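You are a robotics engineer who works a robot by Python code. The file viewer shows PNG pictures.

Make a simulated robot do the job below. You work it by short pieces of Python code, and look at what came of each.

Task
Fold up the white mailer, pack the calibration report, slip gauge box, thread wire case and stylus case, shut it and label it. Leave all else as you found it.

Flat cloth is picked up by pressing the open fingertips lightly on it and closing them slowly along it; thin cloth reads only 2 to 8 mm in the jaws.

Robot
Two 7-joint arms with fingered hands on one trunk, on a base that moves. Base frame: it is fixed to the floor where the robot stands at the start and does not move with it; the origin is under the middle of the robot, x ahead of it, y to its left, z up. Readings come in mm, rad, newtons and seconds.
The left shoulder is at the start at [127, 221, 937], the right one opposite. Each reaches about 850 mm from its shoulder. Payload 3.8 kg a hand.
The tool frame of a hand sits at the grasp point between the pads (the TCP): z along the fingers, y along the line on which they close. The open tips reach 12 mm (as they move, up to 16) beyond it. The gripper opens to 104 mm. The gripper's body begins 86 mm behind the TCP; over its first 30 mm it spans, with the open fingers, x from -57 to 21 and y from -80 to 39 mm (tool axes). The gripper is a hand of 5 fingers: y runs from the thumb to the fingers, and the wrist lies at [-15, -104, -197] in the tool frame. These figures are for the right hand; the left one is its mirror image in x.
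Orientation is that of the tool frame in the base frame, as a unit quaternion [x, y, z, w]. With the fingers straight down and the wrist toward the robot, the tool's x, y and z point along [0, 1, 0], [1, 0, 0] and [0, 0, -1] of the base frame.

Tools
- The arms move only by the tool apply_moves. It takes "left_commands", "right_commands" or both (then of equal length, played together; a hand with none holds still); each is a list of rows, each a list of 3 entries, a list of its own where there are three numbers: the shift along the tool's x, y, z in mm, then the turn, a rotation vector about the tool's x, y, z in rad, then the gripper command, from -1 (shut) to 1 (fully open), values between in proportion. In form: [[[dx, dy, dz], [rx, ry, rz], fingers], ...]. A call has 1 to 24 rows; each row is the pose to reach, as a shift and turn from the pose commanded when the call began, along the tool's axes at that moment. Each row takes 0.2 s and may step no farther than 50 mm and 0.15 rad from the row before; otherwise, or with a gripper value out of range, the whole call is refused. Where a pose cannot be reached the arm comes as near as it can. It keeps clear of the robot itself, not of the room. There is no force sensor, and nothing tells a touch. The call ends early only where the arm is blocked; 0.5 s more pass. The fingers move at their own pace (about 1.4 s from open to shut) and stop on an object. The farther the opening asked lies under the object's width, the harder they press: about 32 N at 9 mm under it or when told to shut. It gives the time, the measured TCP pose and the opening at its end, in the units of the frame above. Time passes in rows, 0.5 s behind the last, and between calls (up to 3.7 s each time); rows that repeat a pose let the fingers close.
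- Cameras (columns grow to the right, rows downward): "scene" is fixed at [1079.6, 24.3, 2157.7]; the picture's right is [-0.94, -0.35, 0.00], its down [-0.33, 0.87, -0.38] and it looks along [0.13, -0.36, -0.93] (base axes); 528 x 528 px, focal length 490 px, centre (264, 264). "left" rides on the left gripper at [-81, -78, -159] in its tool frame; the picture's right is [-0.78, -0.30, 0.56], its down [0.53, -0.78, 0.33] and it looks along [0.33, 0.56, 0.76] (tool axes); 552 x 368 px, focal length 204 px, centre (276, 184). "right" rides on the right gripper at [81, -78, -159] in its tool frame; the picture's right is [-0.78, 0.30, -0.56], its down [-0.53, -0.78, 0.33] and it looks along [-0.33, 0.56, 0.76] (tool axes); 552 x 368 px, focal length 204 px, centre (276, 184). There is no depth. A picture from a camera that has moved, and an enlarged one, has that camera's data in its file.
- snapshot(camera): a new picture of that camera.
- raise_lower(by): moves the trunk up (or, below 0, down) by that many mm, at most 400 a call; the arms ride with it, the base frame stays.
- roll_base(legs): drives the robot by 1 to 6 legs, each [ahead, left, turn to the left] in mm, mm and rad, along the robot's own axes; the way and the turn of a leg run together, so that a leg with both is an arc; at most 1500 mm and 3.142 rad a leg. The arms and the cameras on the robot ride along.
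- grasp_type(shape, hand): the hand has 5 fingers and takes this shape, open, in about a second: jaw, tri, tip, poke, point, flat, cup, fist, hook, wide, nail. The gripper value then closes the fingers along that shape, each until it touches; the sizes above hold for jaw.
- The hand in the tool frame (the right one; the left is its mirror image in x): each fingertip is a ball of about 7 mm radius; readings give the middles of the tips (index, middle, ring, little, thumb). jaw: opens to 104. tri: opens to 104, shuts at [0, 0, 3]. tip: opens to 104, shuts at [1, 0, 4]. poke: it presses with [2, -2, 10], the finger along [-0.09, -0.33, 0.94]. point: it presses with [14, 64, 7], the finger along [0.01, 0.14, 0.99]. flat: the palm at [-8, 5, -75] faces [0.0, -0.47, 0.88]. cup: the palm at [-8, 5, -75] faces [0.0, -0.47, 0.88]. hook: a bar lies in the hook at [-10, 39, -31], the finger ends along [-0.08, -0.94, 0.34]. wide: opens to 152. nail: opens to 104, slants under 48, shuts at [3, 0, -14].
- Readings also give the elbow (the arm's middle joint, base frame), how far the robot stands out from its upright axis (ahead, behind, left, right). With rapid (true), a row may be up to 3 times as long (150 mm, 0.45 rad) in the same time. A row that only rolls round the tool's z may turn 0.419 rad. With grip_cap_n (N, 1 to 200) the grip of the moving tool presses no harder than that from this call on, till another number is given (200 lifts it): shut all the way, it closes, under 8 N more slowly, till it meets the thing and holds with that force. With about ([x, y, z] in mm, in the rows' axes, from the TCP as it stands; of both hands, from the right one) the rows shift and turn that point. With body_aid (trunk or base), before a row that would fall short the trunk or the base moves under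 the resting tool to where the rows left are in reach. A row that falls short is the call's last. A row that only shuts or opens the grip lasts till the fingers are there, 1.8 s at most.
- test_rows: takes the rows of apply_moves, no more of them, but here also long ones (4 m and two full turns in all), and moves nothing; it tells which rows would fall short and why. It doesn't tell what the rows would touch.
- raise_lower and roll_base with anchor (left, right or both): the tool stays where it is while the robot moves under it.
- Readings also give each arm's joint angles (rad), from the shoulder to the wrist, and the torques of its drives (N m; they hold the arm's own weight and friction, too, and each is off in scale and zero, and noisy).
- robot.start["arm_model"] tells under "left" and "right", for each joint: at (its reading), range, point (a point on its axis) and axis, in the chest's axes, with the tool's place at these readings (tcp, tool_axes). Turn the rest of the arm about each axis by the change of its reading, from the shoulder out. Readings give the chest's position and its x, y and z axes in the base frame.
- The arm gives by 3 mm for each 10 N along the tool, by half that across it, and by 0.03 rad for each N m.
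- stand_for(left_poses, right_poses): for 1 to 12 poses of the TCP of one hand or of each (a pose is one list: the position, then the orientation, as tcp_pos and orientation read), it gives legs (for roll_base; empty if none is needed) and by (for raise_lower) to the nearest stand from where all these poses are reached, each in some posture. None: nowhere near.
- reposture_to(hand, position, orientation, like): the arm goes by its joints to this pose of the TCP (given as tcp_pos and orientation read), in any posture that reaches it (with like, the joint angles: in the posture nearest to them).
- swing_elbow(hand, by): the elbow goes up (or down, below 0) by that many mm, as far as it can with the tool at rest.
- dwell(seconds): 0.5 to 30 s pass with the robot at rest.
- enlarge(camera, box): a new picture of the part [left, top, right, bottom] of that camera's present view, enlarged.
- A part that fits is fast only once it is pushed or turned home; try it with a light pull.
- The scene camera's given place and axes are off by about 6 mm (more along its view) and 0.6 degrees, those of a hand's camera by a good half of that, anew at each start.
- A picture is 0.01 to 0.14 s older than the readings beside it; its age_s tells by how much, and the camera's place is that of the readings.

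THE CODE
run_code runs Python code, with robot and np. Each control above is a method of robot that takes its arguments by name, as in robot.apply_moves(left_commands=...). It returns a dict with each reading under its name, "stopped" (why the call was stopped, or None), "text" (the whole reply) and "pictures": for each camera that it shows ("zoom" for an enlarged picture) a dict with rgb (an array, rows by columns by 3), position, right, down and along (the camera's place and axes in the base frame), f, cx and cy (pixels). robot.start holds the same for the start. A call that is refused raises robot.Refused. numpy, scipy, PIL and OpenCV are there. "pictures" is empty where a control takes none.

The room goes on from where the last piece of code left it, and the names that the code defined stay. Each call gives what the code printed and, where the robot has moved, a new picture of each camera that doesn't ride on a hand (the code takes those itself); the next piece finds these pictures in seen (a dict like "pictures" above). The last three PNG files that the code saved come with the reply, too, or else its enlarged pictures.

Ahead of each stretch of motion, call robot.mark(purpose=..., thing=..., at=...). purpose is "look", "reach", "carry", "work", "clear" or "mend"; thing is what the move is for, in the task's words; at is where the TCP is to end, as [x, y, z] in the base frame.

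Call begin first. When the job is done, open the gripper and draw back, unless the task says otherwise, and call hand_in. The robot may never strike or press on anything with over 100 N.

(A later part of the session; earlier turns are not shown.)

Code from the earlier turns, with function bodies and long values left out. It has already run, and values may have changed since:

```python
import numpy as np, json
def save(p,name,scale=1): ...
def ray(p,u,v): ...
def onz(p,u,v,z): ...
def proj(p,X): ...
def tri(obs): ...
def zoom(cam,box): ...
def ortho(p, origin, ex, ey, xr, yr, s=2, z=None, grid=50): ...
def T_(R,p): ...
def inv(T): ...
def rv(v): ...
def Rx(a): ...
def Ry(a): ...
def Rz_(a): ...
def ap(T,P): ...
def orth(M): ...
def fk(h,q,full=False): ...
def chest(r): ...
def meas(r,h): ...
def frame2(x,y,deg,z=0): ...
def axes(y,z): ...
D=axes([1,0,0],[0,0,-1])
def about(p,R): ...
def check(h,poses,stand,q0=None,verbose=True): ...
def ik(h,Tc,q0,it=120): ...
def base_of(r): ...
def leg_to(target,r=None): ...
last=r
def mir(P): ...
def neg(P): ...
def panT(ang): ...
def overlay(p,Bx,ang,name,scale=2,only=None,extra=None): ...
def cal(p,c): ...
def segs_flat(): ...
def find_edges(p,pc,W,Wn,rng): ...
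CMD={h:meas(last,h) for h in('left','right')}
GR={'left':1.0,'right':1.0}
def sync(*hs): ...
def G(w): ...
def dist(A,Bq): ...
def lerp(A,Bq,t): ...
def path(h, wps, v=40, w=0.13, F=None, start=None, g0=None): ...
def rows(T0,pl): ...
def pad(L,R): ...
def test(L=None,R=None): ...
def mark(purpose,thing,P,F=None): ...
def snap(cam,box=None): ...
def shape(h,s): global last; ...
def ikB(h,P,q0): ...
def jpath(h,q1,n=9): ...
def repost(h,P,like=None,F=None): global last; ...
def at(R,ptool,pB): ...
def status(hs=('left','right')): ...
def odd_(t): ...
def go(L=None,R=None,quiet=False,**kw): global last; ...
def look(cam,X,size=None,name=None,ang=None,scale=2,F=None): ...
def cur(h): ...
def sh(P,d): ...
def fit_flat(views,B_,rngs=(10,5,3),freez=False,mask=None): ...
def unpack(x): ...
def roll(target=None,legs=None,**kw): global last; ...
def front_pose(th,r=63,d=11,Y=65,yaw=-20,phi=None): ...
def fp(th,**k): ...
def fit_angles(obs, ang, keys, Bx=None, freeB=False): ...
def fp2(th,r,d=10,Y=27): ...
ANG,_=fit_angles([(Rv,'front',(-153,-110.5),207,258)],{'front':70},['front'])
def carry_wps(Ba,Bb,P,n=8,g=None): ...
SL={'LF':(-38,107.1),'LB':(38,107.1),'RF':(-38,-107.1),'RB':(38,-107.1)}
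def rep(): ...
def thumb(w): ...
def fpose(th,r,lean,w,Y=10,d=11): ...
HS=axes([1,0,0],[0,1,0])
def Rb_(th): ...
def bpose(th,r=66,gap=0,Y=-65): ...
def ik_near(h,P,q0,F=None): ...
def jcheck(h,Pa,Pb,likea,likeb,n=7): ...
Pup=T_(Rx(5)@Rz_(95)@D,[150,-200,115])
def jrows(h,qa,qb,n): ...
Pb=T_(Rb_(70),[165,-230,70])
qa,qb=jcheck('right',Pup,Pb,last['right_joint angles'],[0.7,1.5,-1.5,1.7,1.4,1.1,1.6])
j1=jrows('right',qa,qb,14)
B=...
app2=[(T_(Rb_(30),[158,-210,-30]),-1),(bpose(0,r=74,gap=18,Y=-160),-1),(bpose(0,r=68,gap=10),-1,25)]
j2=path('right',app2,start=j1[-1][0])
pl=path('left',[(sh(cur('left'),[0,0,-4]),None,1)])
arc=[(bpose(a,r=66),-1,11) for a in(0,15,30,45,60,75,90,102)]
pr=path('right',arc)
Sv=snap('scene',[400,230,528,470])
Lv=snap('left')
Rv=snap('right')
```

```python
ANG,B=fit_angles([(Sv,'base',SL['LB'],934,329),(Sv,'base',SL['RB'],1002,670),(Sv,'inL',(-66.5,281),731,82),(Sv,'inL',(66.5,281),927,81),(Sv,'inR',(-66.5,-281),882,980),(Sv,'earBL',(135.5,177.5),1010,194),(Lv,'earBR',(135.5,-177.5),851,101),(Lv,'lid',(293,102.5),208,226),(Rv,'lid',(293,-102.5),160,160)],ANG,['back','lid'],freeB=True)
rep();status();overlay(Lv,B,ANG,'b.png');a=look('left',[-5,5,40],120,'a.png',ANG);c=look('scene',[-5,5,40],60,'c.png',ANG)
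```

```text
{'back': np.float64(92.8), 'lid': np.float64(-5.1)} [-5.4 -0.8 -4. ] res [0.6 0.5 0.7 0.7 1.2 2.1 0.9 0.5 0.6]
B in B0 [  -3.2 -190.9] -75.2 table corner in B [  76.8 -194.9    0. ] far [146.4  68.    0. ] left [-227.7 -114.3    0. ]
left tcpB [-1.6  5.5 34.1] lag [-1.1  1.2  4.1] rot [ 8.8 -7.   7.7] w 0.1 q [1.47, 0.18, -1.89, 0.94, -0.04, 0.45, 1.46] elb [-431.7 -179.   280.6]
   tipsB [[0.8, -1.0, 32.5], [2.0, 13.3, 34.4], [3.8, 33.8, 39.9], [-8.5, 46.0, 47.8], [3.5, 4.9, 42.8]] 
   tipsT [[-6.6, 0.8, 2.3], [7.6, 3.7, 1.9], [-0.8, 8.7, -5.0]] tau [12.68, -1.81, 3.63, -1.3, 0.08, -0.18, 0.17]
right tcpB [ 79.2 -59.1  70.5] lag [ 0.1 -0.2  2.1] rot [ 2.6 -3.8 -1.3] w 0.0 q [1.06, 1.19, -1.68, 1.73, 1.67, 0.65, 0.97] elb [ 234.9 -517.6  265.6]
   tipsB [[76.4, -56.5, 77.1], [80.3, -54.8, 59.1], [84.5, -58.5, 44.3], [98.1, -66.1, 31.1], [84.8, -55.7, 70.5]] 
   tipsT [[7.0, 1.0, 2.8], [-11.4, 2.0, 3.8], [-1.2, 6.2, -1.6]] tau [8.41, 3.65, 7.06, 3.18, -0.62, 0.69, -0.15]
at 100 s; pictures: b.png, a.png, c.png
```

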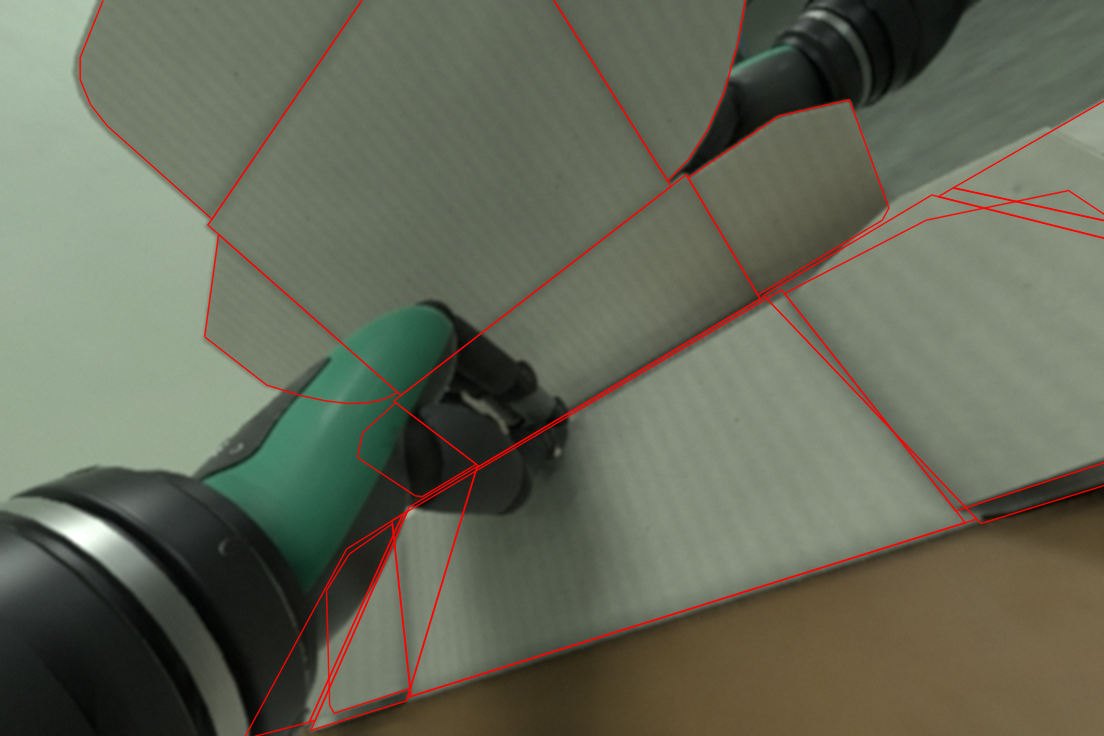

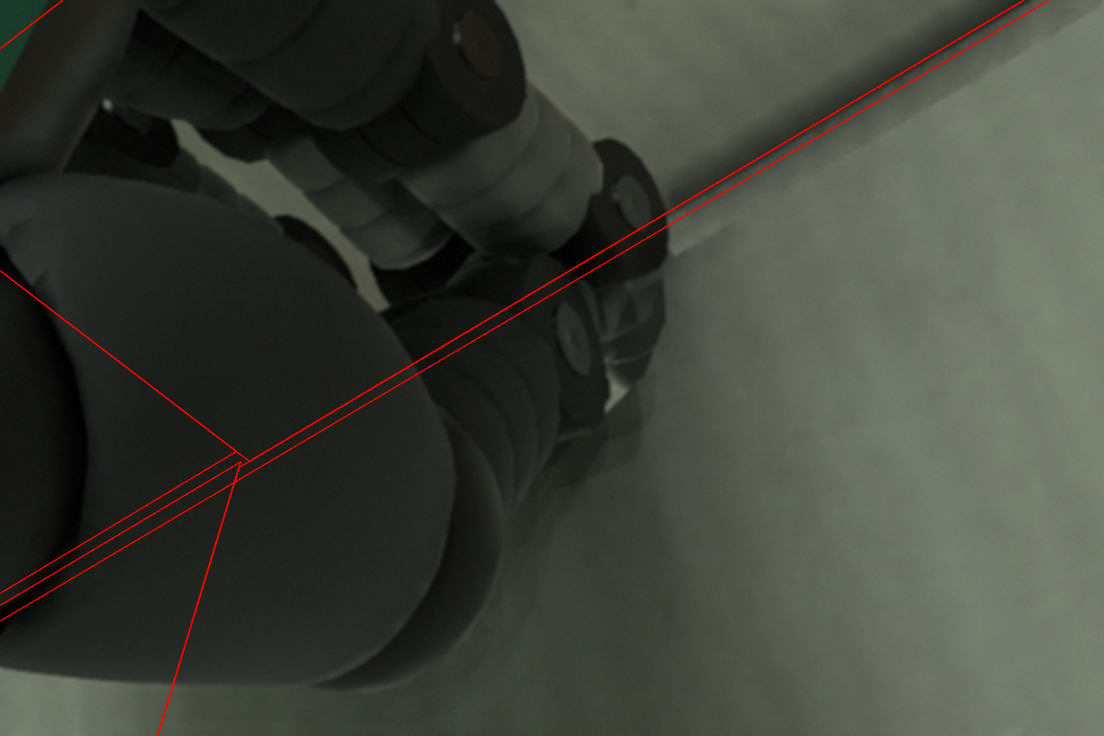

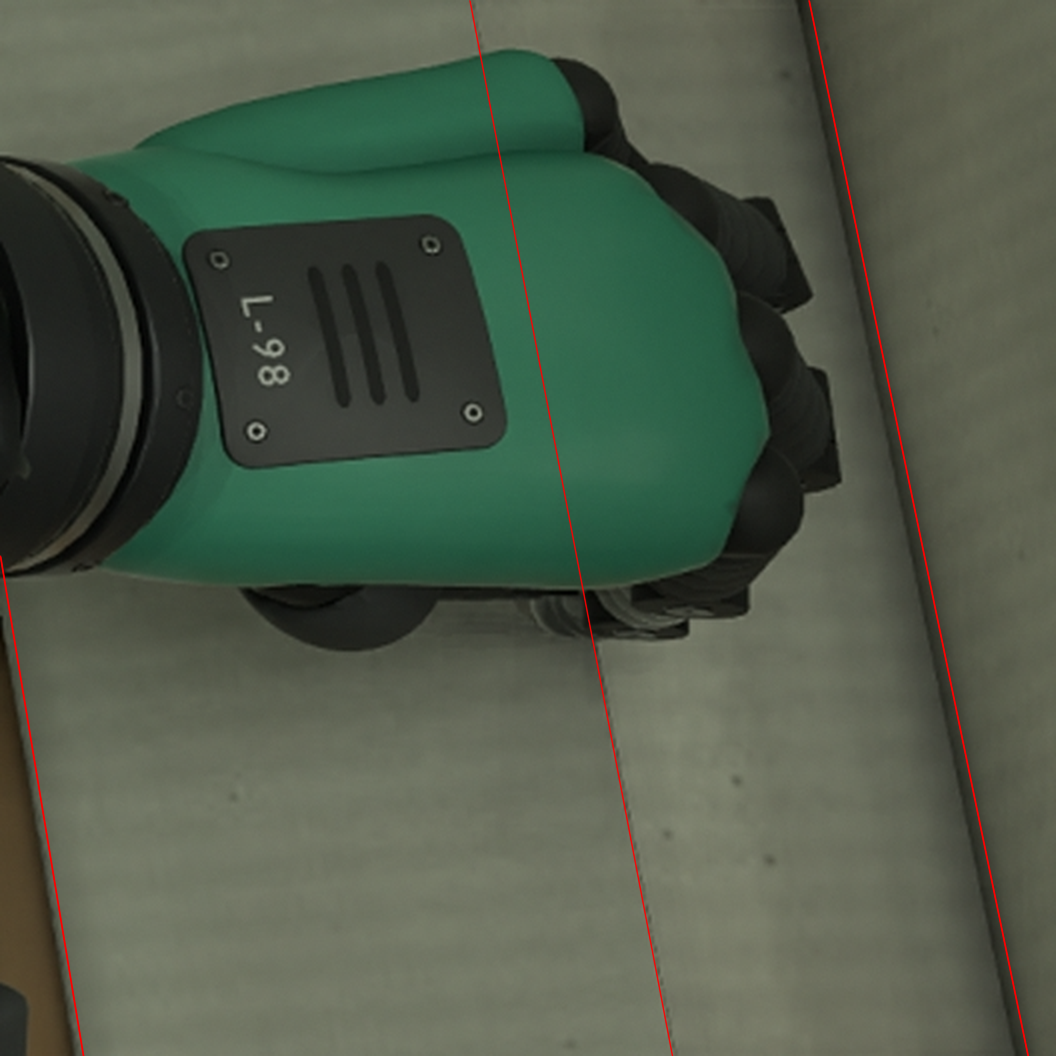

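```python
Pl0=cur('left')
ths=[98,105,113,121,129,136,142,147];la=[0,0,3,9,15,21,26,28];Ys=[-48,-38,-35,-35,-35,-35,-35,-35]
def dense(h,poses,g,k=2):
    P=[CMD[h]]+[B@p for p in poses];return [(lerp(a,b,(i+1)/k),g) for a,b in zip(P,P[1:]) for i in range(k)]
pr=dense('right',[bpose(a,r=62,Y=y) for a,y in zip(ths,Ys)],-1)
pl=dense('left',[about([-72,0,1.5],Ry(-a))@Pl0 for a in la],-1)
test(pl,pr)
mark('work','white mailer',bpose(147,r=62,Y=-35))
go(pl,pr)
ANG.update(back=142,front=118,lid=-20)
Sv=snap('scene',[400,230,528,470]);Lv=snap('left');Rv=snap('right')
overlay(Lv,B,ANG,'b.png');overlay(Rv,B,ANG,'c.png');overlay(Sv,B,ANG,'a.png')
```

```text
16 rows: every row is in reach
left fingertips at the last pose, as now bent (base frame): [[607.0, -475.0, 909.0], [612.0, -489.0, 911.0], [621.0, -506.0, 917.0], [639.0, -514.0, 918.0], [612.0, -479.0, 920.0]]
right fingertips at the last pose, as now bent (base frame): [[559.0, -460.0, 898.0], [546.0, -466.0, 888.0], [531.0, -467.0, 881.0], [512.0, -467.0, 880.0], [550.0, -464.0, 899.0]]
left tcpB [-22.5   3.7  59. ] lag [-0.3 -0.6 -1.2] rot [-1.2 -2.3  2.1] w 0.1 q [1.11, 0.27, -1.42, 0.87, 0.12, 0.76, 0.99] elb [-462.6 -213.8  193.7]
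   tipsB [[-20.7, -2.2, 57.3], [-19.2, 15.0, 59.2], [-23.6, 31.3, 61.9], [-32.6, 46.3, 66.6], [-21.5, 5.0, 70.1]] 
   tipsT [[-6.0, -0.8, 2.2], [11.1, 2.6, 3.1], [0.9, 10.0, -5.0]] tau [15.78, -1.57, 6.43, 2.13, 0.54, 0.41, 0.05]
right tcpB [ 28.4 -35.   47.2] lag [ 2.3 -0.   2.4] rot [ 8.5  1.  -6.9] w 0.0 q [1.13, 1.07, -1.73, 1.84, 2.17, 0.76, -0.29] elb [ 227.4 -485.5  256.1]
   tipsB [[22.6, -31.4, 51.2], [37.4, -30.9, 40.1], [50.8, -34.9, 32.4], [69.2, -43.5, 32.1], [32.6, -32.1, 51.3]] 
   tipsT [[7.1, 2.5, 2.6], [-11.4, 2.0, 3.8], [-1.2, 6.2, -1.6]] tau [6.94, 0.29, 4.17, 2.86, -0.42, -0.76, -0.21]
at 108 s; pictures: scene, b.png, c.png, a.png
```

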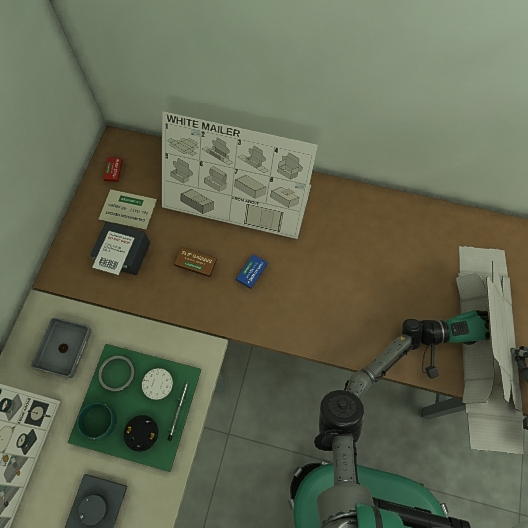

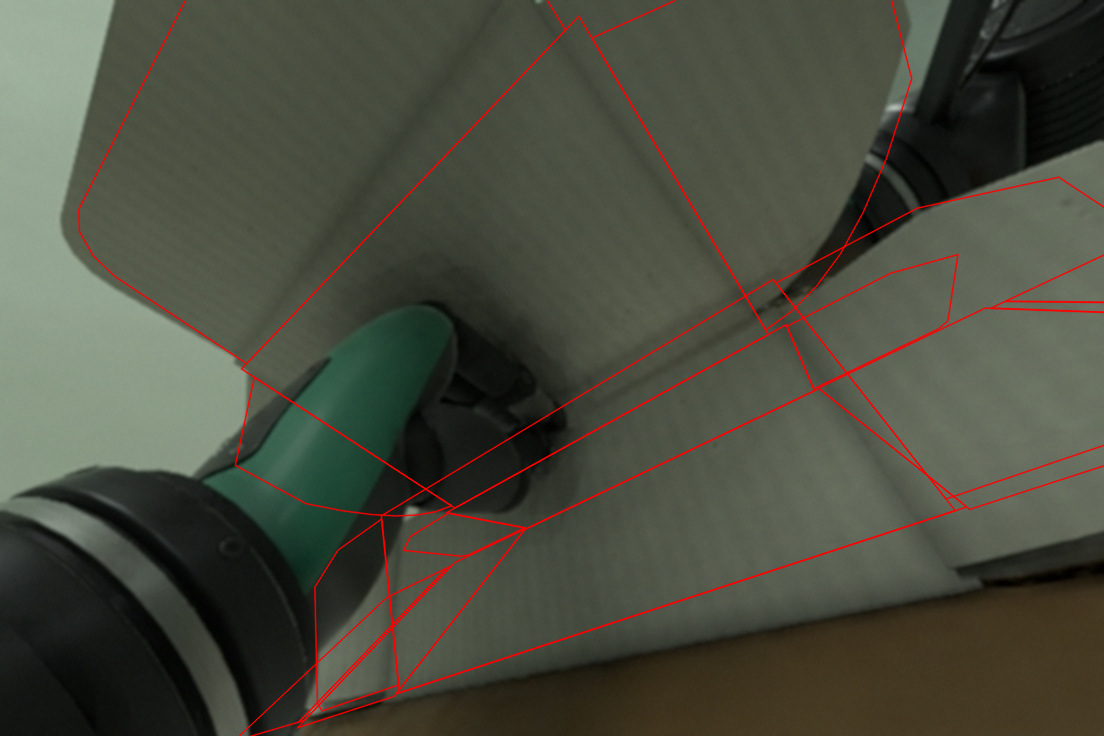

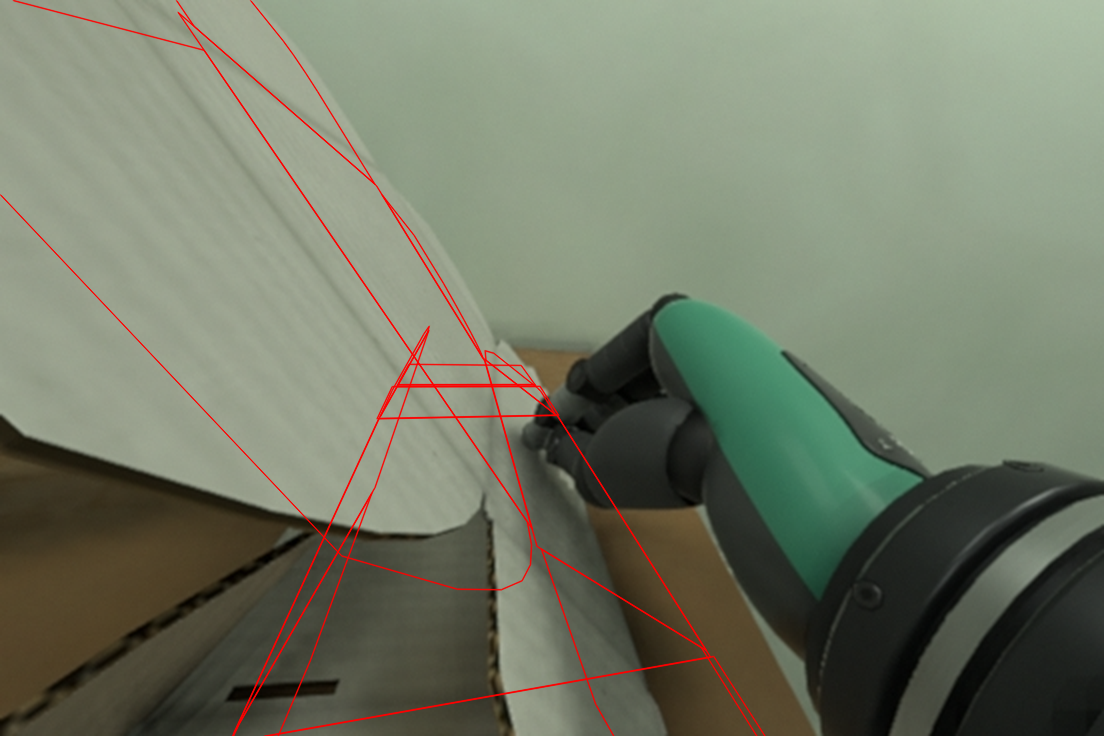

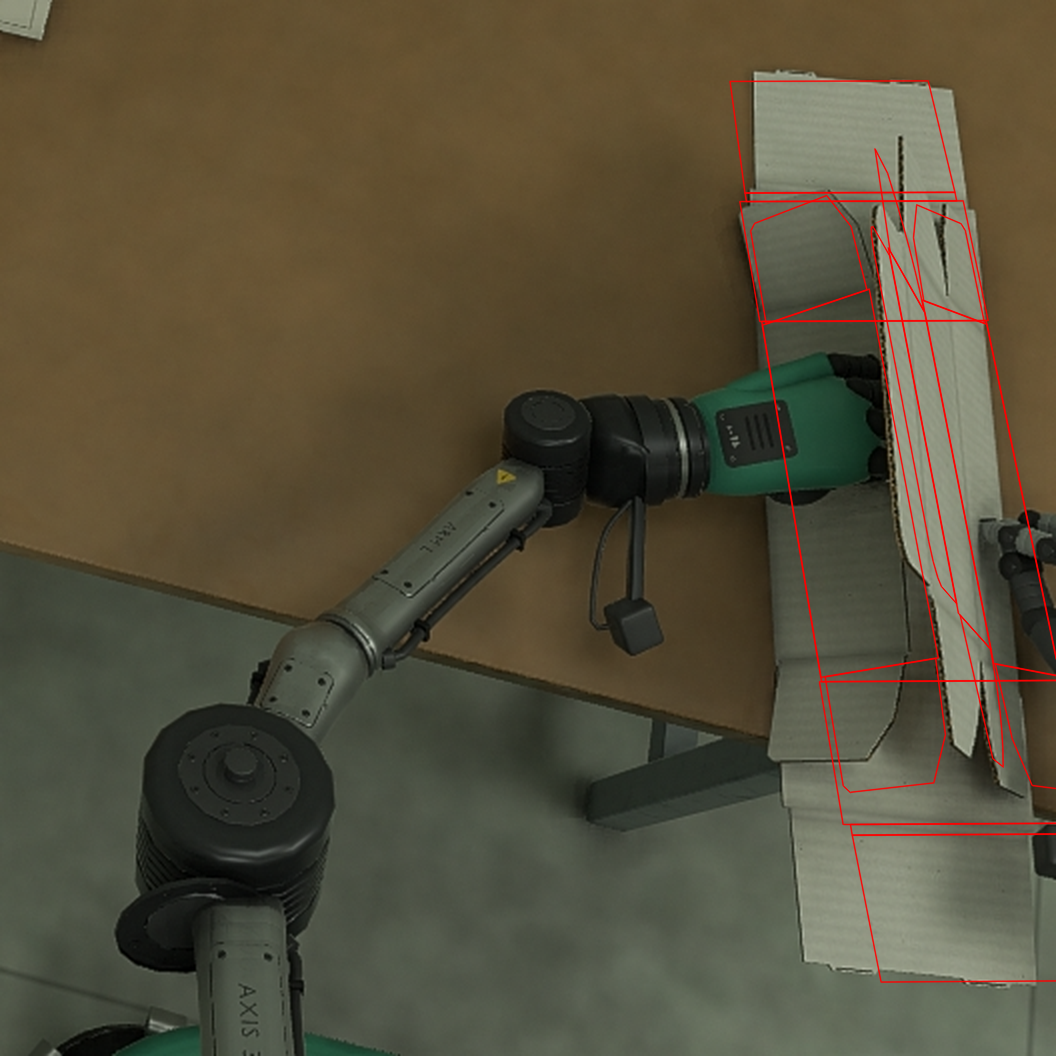

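```python
ANG,B=fit_angles([(Sv,'inL',(-66.5,281),754,71),(Sv,'inL',(66.5,281),952,90),(Sv,'inR',(-66.5,-281),804,961),(Rv,'base',SL['RF'],284,690),(Rv,'back',(153,-110.5,-3),487,512),(Sv,'earBR',(135.5,-177.5,-3),1001,785),(Lv,'lid',(293,102.5),236,361),(Rv,'wingR',(215,-174,-3),22,435),(Lv,'front',(-153,-110.5,-3),776,312)],ANG,['back','lid','front'],freeB=True)
rep();status();overlay(Rv,B,ANG,'b.png');overlay(Sv,B,ANG,'a.png')
```

```text
{'back': np.float64(132.6), 'lid': np.float64(-9.4), 'front': np.float64(131.7)} [-13.7   2.1  -6.1] res [0.7 0.9 1.2 0.7 0.2 0.7 0.5 1.4 1.1]
B in B0 [  -4.7 -177.1] -81.3 table corner in B [ 110.9 -186.3    0. ] far [152.2  82.6   0. ] left [-200.5 -138.4    0. ]
left tcpB [-8.9  0.7 59. ] lag [-0.3 -0.6 -1.2] rot [-1.  -2.4  2.1] w 0.1 q [1.11, 0.27, -1.42, 0.87, 0.12, 0.76, 0.99] elb [-423.5 -262.2  193.7]
   tipsB [[-6.5, -5.0, 57.3], [-6.8, 12.3, 59.2], [-12.9, 28.0, 61.9], [-23.4, 41.9, 66.6], [-8.1, 2.1, 70.1]] 
   tipsT [[-6.0, -0.8, 2.2], [11.1, 2.6, 3.1], [0.9, 10.0, -5.0]] tau [15.78, -1.57, 6.43, 2.13, 0.54, 0.41, 0.05]
right tcpB [ 45.8 -32.4  47.2] lag [2.2 0.2 2.4] rot [ 8.3  1.9 -6.9] w 0.0 q [1.13, 1.07, -1.73, 1.84, 2.17, 0.76, -0.29] elb [ 291.5 -459.3  256.1]
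   tipsB [[39.6, -29.4, 51.2], [54.4, -27.3, 40.1], [68.0, -29.9, 32.4], [87.3, -36.6, 32.1], [49.6, -29.1, 51.3]] 
   tipsT [[7.1, 2.5, 2.6], [-11.4, 2.0, 3.8], [-1.2, 6.2, -1.6]] tau [6.94, 0.29, 4.17, 2.86, -0.42, -0.76, -0.21]
at 108 s; pictures: b.png, a.png
```

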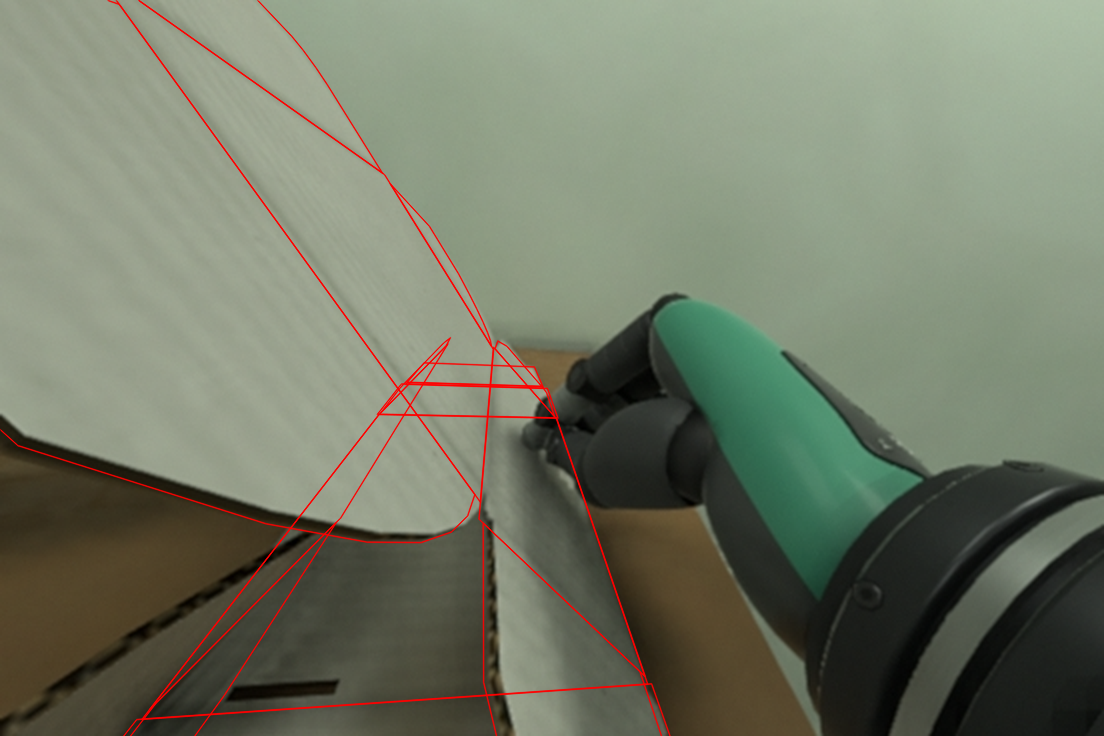

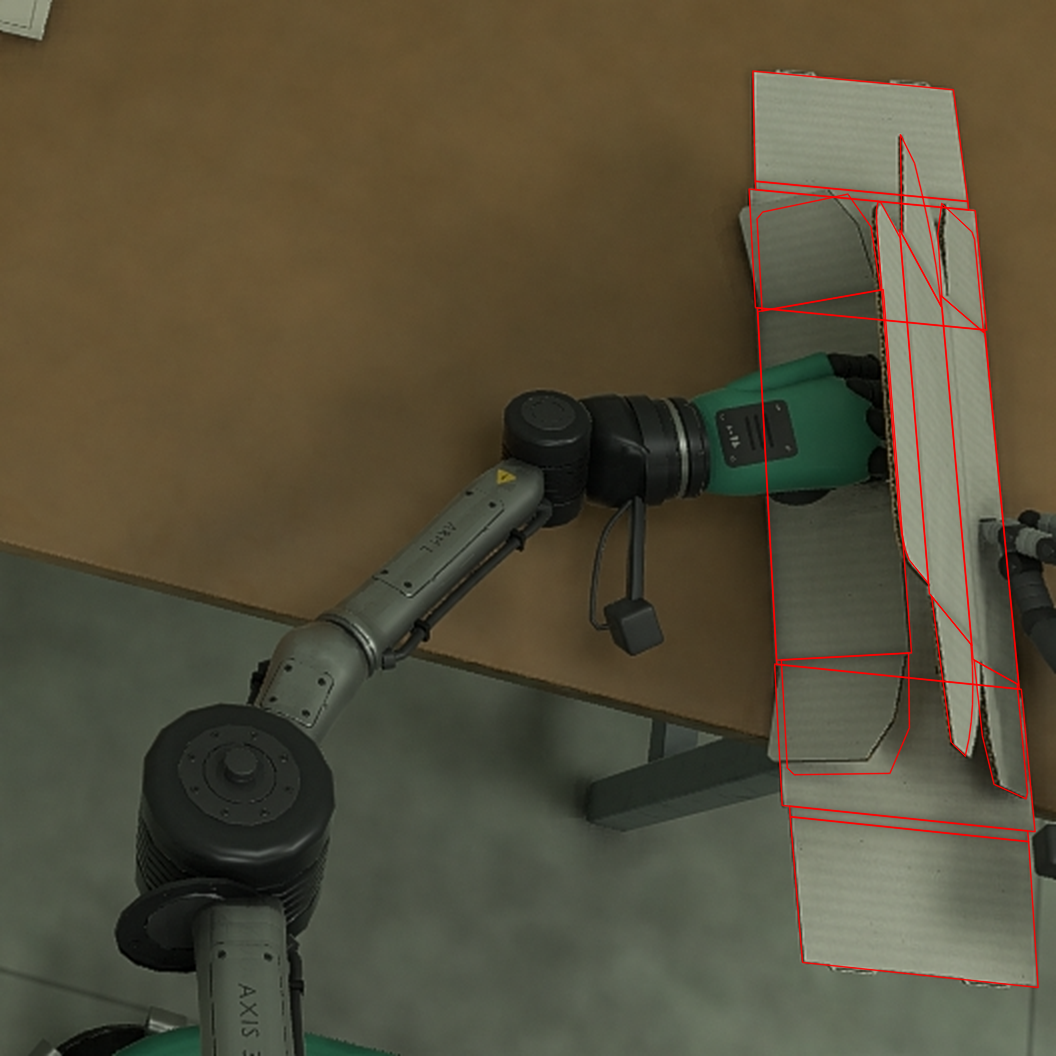

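```python
pr=path('right',[(sh(cur('right'),[-9,0,-15]),None,3)])
pl=path('left',[(sh(cur('left'),[-11,0,6]),None,2.5)])
go(pl,pr)
Sv=snap('scene',[400,230,528,470]);Lv=snap('left');Rv=snap('right')
ANG.update(back=144,lid=-20)
overlay(Lv,B,ANG,'b.png');overlay(Rv,B,ANG,'c.png');overlay(Sv,B,ANG,'a.png')
```

```text
left tcpB [-20.7   2.2  65.5] lag [-1.1  0.9 -0.7] rot [ 0.3 -1.2  2.9] w 0.1 q [1.12, 0.31, -1.42, 0.93, 0.12, 0.75, 1.0] elb [-440.2 -257.   200. ]
   tipsB [[-18.3, -3.5, 63.8], [-19.6, 14.6, 65.3], [-26.1, 28.2, 67.8], [-36.3, 42.2, 74.6], [-20.2, 4.6, 76.7]] 
   tipsT [[-6.0, -0.8, 2.2], [12.0, 1.8, 2.6], [1.9, 10.0, -5.2]] tau [16.38, -2.05, 5.95, 1.54, 0.49, 0.4, 0.03]
right tcpB [ 36.6 -33.5  31.4] lag [ 2.  -0.9  1.6] rot [ 5.8  1.8 -6.4] w 0.0 q [1.1, 1.02, -1.74, 1.81, 2.15, 0.78, -0.28] elb [ 285.2 -452.8  244.7]
   tipsB [[29.4, -30.6, 33.7], [45.1, -28.5, 24.3], [58.8, -31.1, 16.5], [78.1, -37.7, 16.3], [40.4, -30.2, 35.5]] 
   tipsT [[7.0, 1.1, 4.0], [-11.4, 2.0, 3.8], [-1.2, 6.2, -1.6]] tau [8.44, 1.07, 5.93, 2.58, -0.53, -0.06, -0.12]
at 114 s; pictures: scene, b.png, c.png, a.png
```

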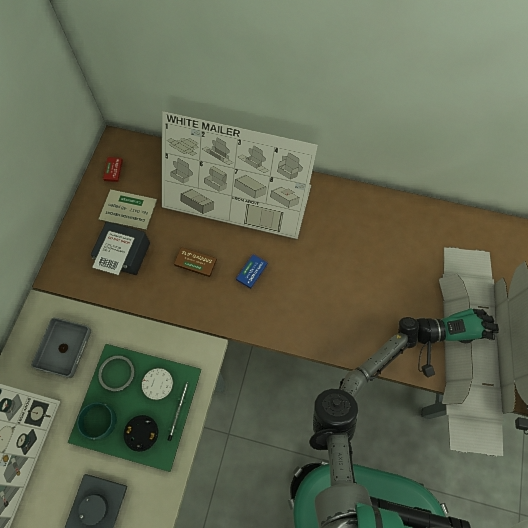

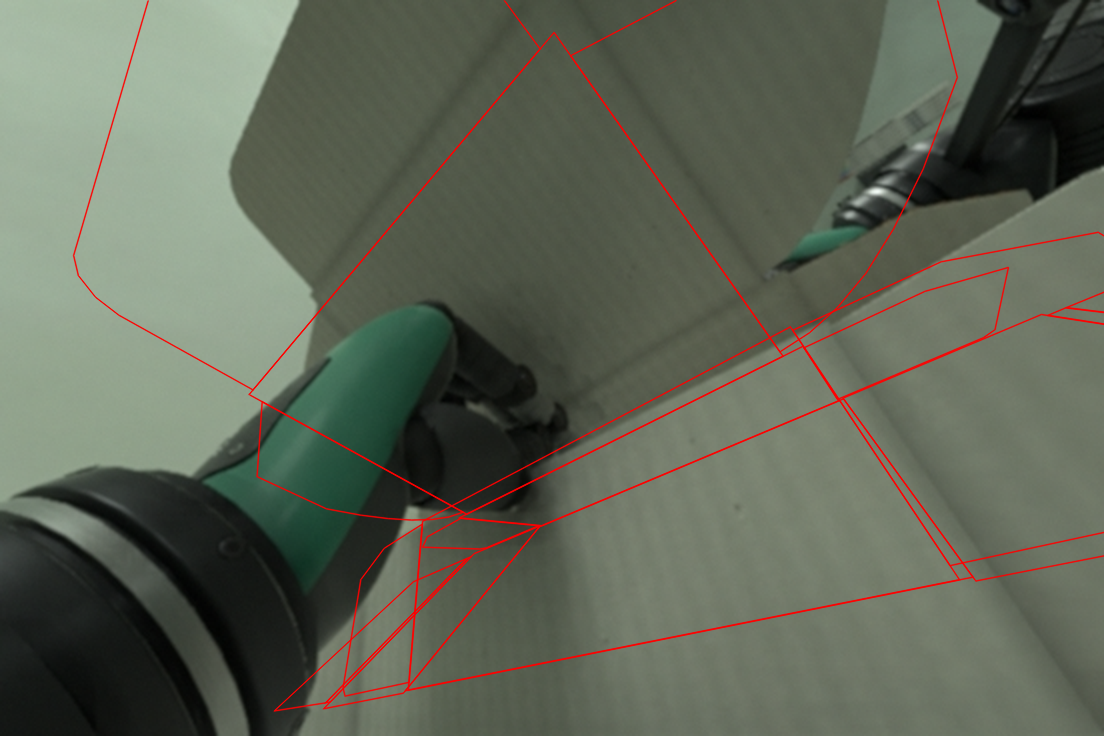

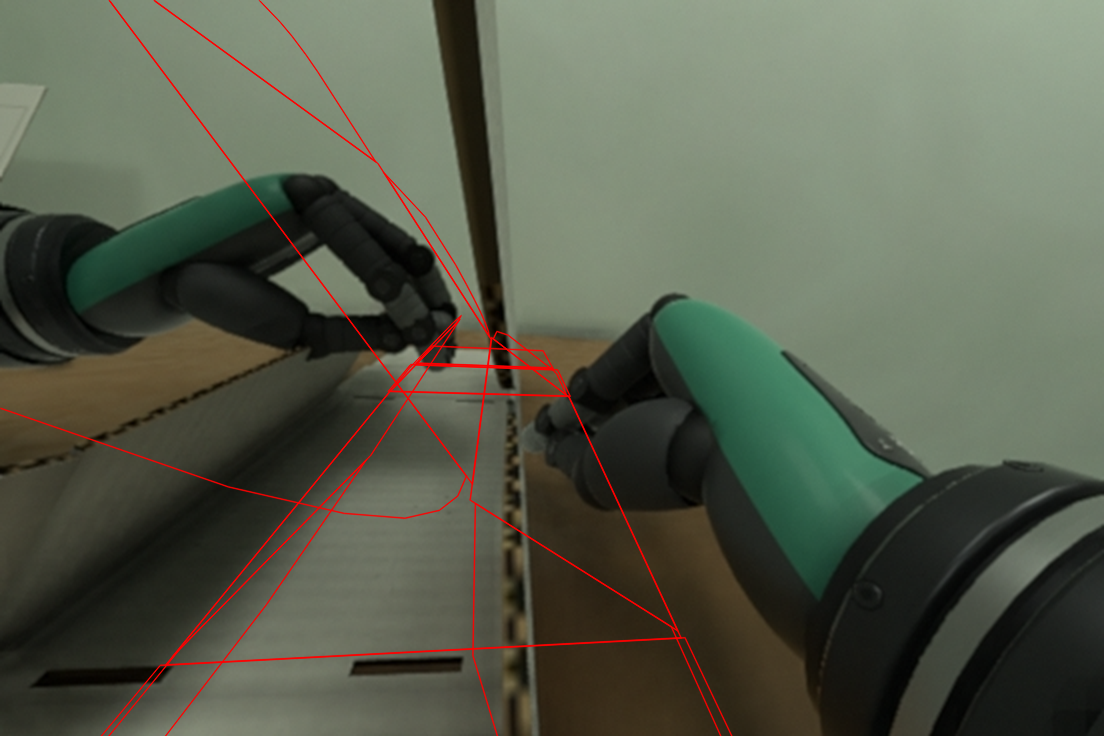

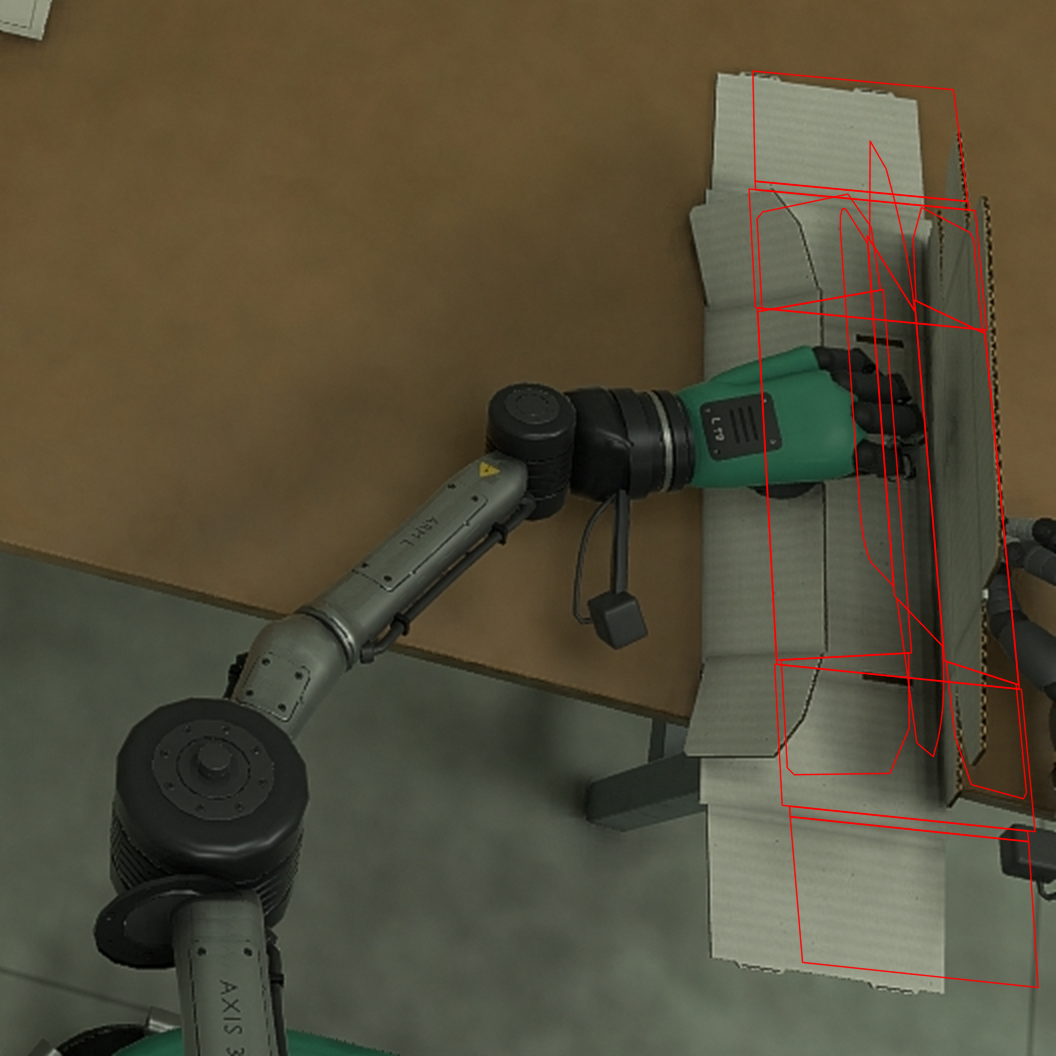

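```python
ANG,B=fit_angles([(Sv,'inL',(-66.5,281),718,73),(Sv,'inL',(66.5,281),917,100),(Sv,'inR',(-66.5,-281),711,956),(Sv,'inR',(66.5,-281),944,993),(Rv,'base',SL['RB'],406,666),(Sv,'base',SL['LB'],880,341),(Lv,'back',(153,-110.5),783,268),(Lv,'lid',(293,102.5),311,296),(Lv,'front',(-153,-110.5,-3),832,321)],dict(ANG,back=105,lid=-5,front=115),['back','lid','front'],freeB=True)
rep();status()
def Re(yaw,pitch=25,roll=0): return Rz_(yaw)@Rx(-pitch)@Ry(roll)@HS
pl=path('left',[(sh(cur('left'),[-8,0,30]),-1,8),(T_(Ry(-25)@D,[-10,25,135]),0,20),(T_(D,[0,35,125]),G(92),20)])
pr=path('right',[(sh(cur('right'),[25,-5,8]),-1,8),(T_(Re(38,15,-25),[135,-90,58]),-1,20),(T_(Re(35),[135,-150,58]),-1,20)])
test(pl,pr)
mark('reach','white mailer',[0,35,125])
go(pl,pr)
ANG.update(back=66,lid=-5,front=77)
Sv=snap('scene',[400,230,528,470]);Lv=snap('left');Rv=snap('right')
overlay(Lv,B,ANG,'b.png');overlay(Rv,B,ANG,'c.png');overlay(Sv,B,ANG,'a.png')
```

```text
{'back': np.float64(103.6), 'lid': np.float64(1.4), 'front': np.float64(129.1)} [-39.2  -6.7  -3. ] res [1.1 0.6 2.  1.5 3.1 0.5 0.1 0.9 2.2]
B in B0 [ -17.3 -139.4] -84.3 table corner in B [ 159.3 -171.5    0. ] far [186.5  99.2   0. ] left [-154.1 -140.     0. ]
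left tcpB [18.   9.9 65.5] lag [-1.1  0.9 -0.7] rot [ 0.4 -1.2  2.9] w 0.1 q [1.12, 0.31, -1.42, 0.93, 0.12, 0.75, 1.0] elb [-387.3 -270.9  200. ]
   tipsB [[20.7, 4.3, 63.8], [18.5, 22.3, 65.3], [11.3, 35.6, 67.8], [0.4, 49.0, 74.6], [18.4, 12.3, 76.7]] 
   tipsT [[-6.0, -0.8, 2.2], [12.0, 1.8, 2.6], [1.9, 10.0, -5.2]] tau [16.38, -2.05, 5.95, 1.54, 0.49, 0.4, 0.03]
right tcpB [ 77.2 -22.8  31.4] lag [ 2.1 -0.8  1.6] rot [ 5.7  2.1 -6.4] w 0.0 q [1.1, 1.02, -1.74, 1.81, 2.15, 0.78, -0.28] elb [ 347.3 -428.5  244.7]
   tipsB [[69.8, -20.2, 33.7], [85.4, -17.3, 24.3], [99.2, -19.2, 16.5], [118.8, -24.8, 16.3], [80.8, -19.3, 35.5]] 
   tipsT [[7.0, 1.1, 4.0], [-11.4, 2.0, 3.8], [-1.2, 6.2, -1.6]] tau [8.44, 1.07, 5.93, 2.58, -0.53, -0.06, -0.12]
12 rows: every row is in reach
left fingertips at the last pose, as now bent (base frame): [[649.0, -491.0, 973.0], [648.0, -507.0, 971.0], [653.0, -524.0, 976.0], [653.0, -540.0, 987.0], [638.0, -500.0, 979.0]]
right fingertips at the last pose, as now bent (base frame): [[480.0, -347.0, 914.0], [473.0, -344.0, 897.0], [465.0, -339.0, 884.0], [451.0, -329.0, 875.0], [468.0, -350.0, 909.0]]
left tcpB [  0.4  35.3 124.3] lag [ 0.4  0.3 -0.7] rot [ 2.8 -0.3 -1.6] w 96.1 q [1.74, -0.16, -2.17, 0.36, -0.37, 1.15, 1.92] elb [-249.3 -243.1  348.4]
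   tipsB [[53.7, 29.4, 119.0], [53.1, 46.0, 120.5], [54.6, 63.3, 124.7], [54.0, 78.3, 140.5], [-54.1, 36.0, 121.7]] 
   tipsT [[-5.8, 53.3, 5.3], [10.8, 52.6, 3.8], [0.6, -54.5, 2.6]] tau [18.73, 0.76, 3.42, -5.51, 0.68, -0.55, 0.0]
right tcpB [ 134.6 -151.1   59. ] lag [-0.4 -1.1  1. ] rot [ 2.1 -0.3 -3.2] w 0.0 q [0.94, 1.42, -1.68, 2.35, 2.56, 1.03, 0.08] elb [ 388.7 -526.7  294.1]
   tipsB [[130.0, -147.8, 64.4], [136.7, -151.8, 48.8], [144.5, -158.0, 34.7], [155.5, -171.3, 25.7], [146.7, -147.3, 60.9]] 
   tipsT [[7.2, -1.9, 2.6], [-10.0, 1.3, 2.7], [0.1, 12.1, -4.2]] tau [5.98, 5.22, 6.18, 3.47, -0.88, 0.45, -0.09]
at 120 s; pictures: scene, b.png, c.png, a.png
```

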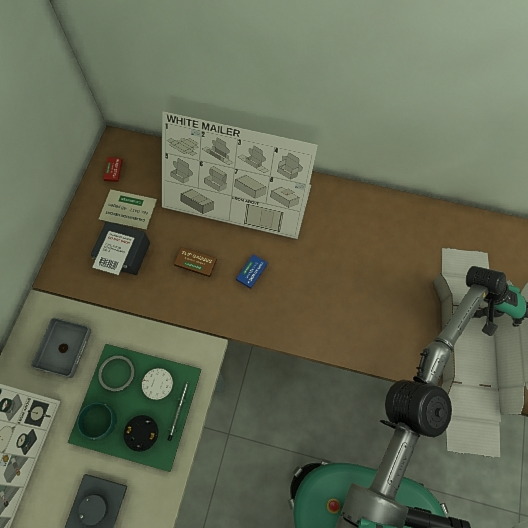

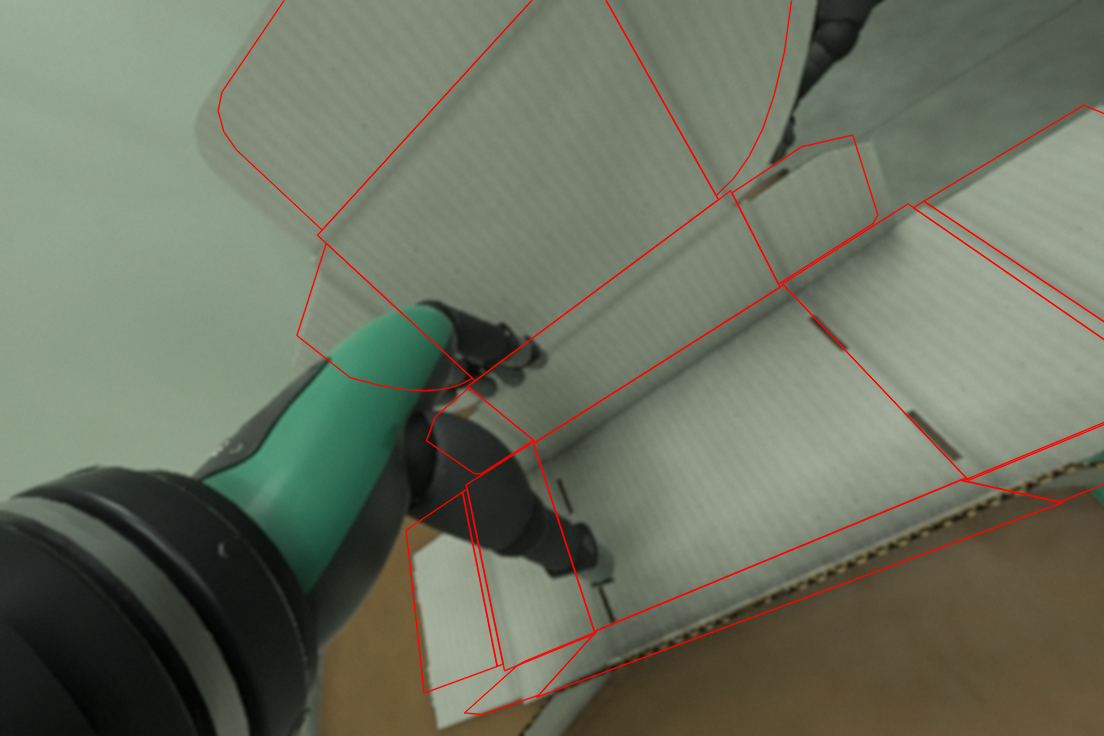

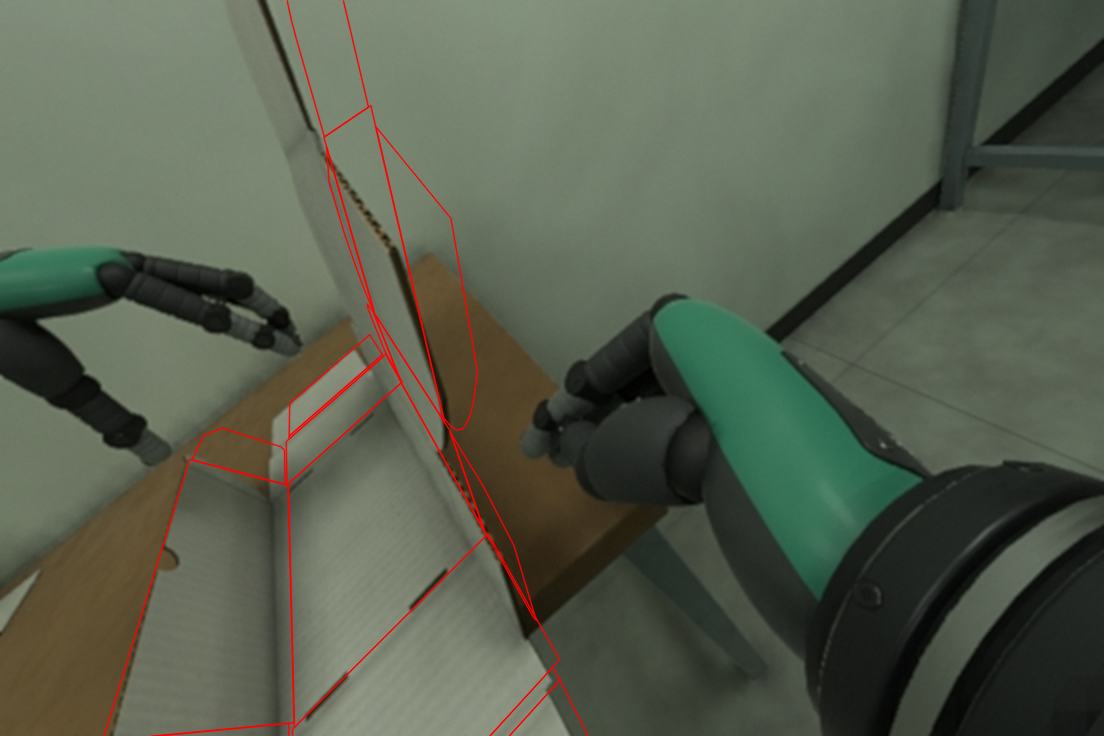

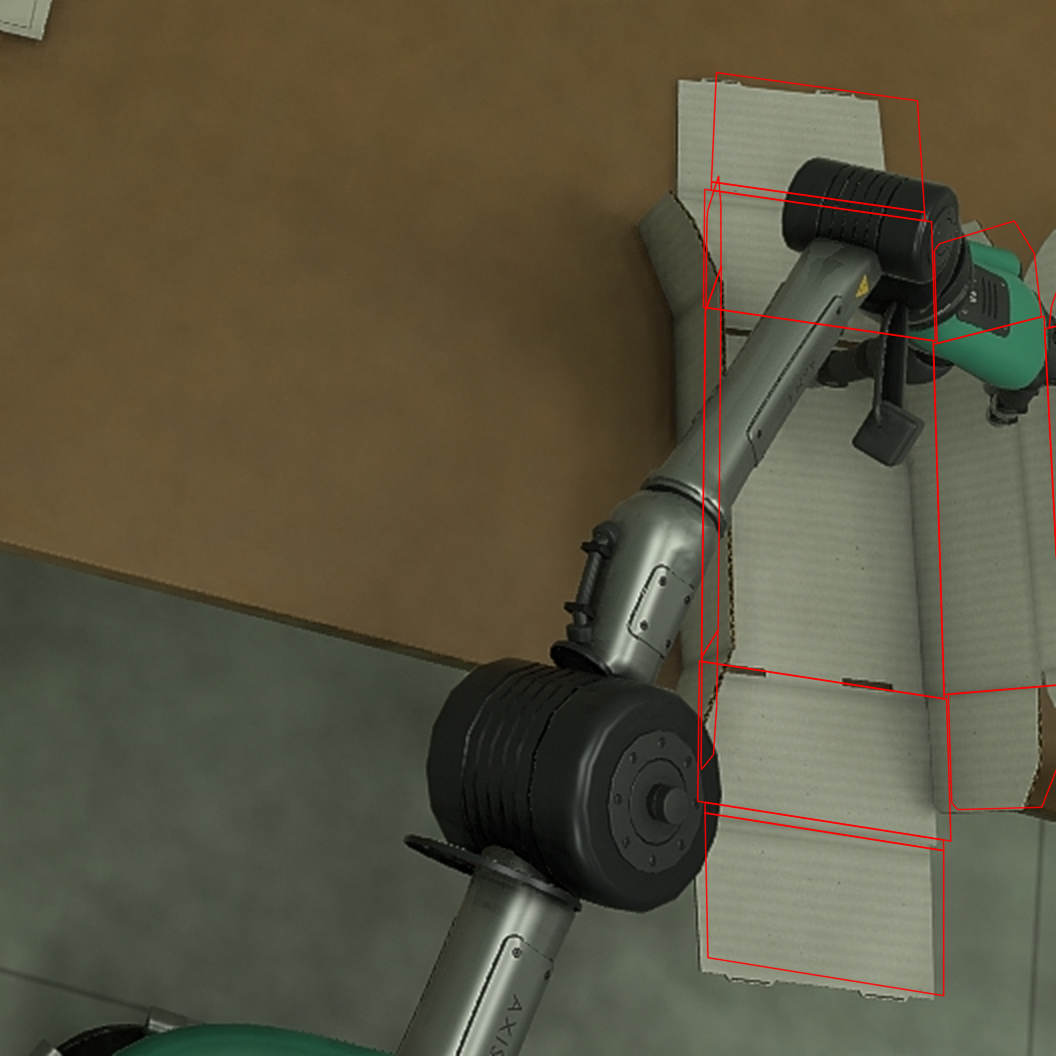

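```python
ANG,B=fit_angles([(Sv,'inL',(-66.5,281),678,80),(Sv,'inL',(66.5,281),878,101),(Sv,'base',SL['RB'],868,685),(Rv,'base',SL['RF'],327,696),(Rv,'base',SL['RB'],429,589),(Lv,'base',SL['RF'],935,434),(Lv,'base',SL['LB'],564,495),(Rv,'front',(-153,110.5),187,461),(Lv,'front',(-153,110.5),525,699),(Lv,'back',(153,-110.5),745,203),(Lv,'lid',(293,102.5),311,258),(Rv,'lid',(293,-102.5),311,131),(Sv,'earFL',(-135.5,177.5),673,193),(Lv,'earBR',(135.5,-177.5),871,141)],ANG,['back','lid','front','earFL','earBR'],freeB=True)
ANG['earFR']=ANG['earFL']
rep();status();overlay(Lv,B,ANG,'b.png');overlay(Rv,B,ANG,'c.png');overlay(Sv,B,ANG,'a.png')
Cb=inv(B)@chest(last);print('shoulders',ap(Cb,[39.6,221,0]),ap(Cb,[39.6,-221,0]),'chest',Cb[:3,3],Cb[:3,0])
```

```text
{'back': np.float64(68.3), 'lid': np.float64(-4.2), 'front': np.float64(91.9), 'earFL': np.float64(-22.0), 'earBR': np.float64(-0.3)} [-15.1  -5.4   1.9] res [ 1.6  1.4  0.8  0.2  0.6  2.8  1.6  0.7 10.6  1.7  1.5  1.1  3.2  0.3]
B in B0 [ -24.2 -124.9] -82.3 table corner in B [ 168.7 -171.9    0. ] far [205.   97.7   0. ] left [-143.5 -129.8    0. ]
left tcpB [ 16.9  40.1 124.3] lag [ 0.4  0.3 -0.7] rot [ 2.8 -0.4 -1.6] w 96.1 q [1.74, -0.16, -2.17, 0.36, -0.37, 1.15, 1.92] elb [-242.1 -229.7  348.4]
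   tipsB [[70.0, 32.4, 119.0], [69.9, 49.1, 120.5], [72.0, 66.3, 124.7], [71.9, 81.2, 140.5], [-37.5, 42.7, 121.7]] 
   tipsT [[-5.8, 53.3, 5.3], [10.8, 52.6, 3.8], [0.6, -54.5, 2.6]] tau [18.73, 0.76, 3.42, -5.51, 0.68, -0.55, 0.0]
right tcpB [ 144.7 -150.7   59. ] lag [-0.4 -1.1  1. ] rot [ 2.1 -0.4 -3.2] w 0.0 q [0.94, 1.42, -1.68, 2.35, 2.56, 1.03, 0.08] elb [ 385.9 -534.7  294.1]
   tipsB [[140.2, -147.2, 64.4], [146.8, -151.5, 48.8], [154.3, -158.0, 34.7], [164.9, -171.6, 25.7], [156.9, -147.3, 60.9]] 
   tipsT [[7.2, -1.9, 2.6], [-10.0, 1.3, 2.7], [0.1, 12.1, -4.2]] tau [5.98, 5.22, 6.18, 3.47, -0.88, 0.45, -0.09]
shoulders [-341.5 -507.2  344.7] [  97.9 -555.5  344.7] chest [-126.1 -570.5  348.4] [ 0.1  1.  -0.1]
at 120 s; pictures: b.png, c.png, a.png
```

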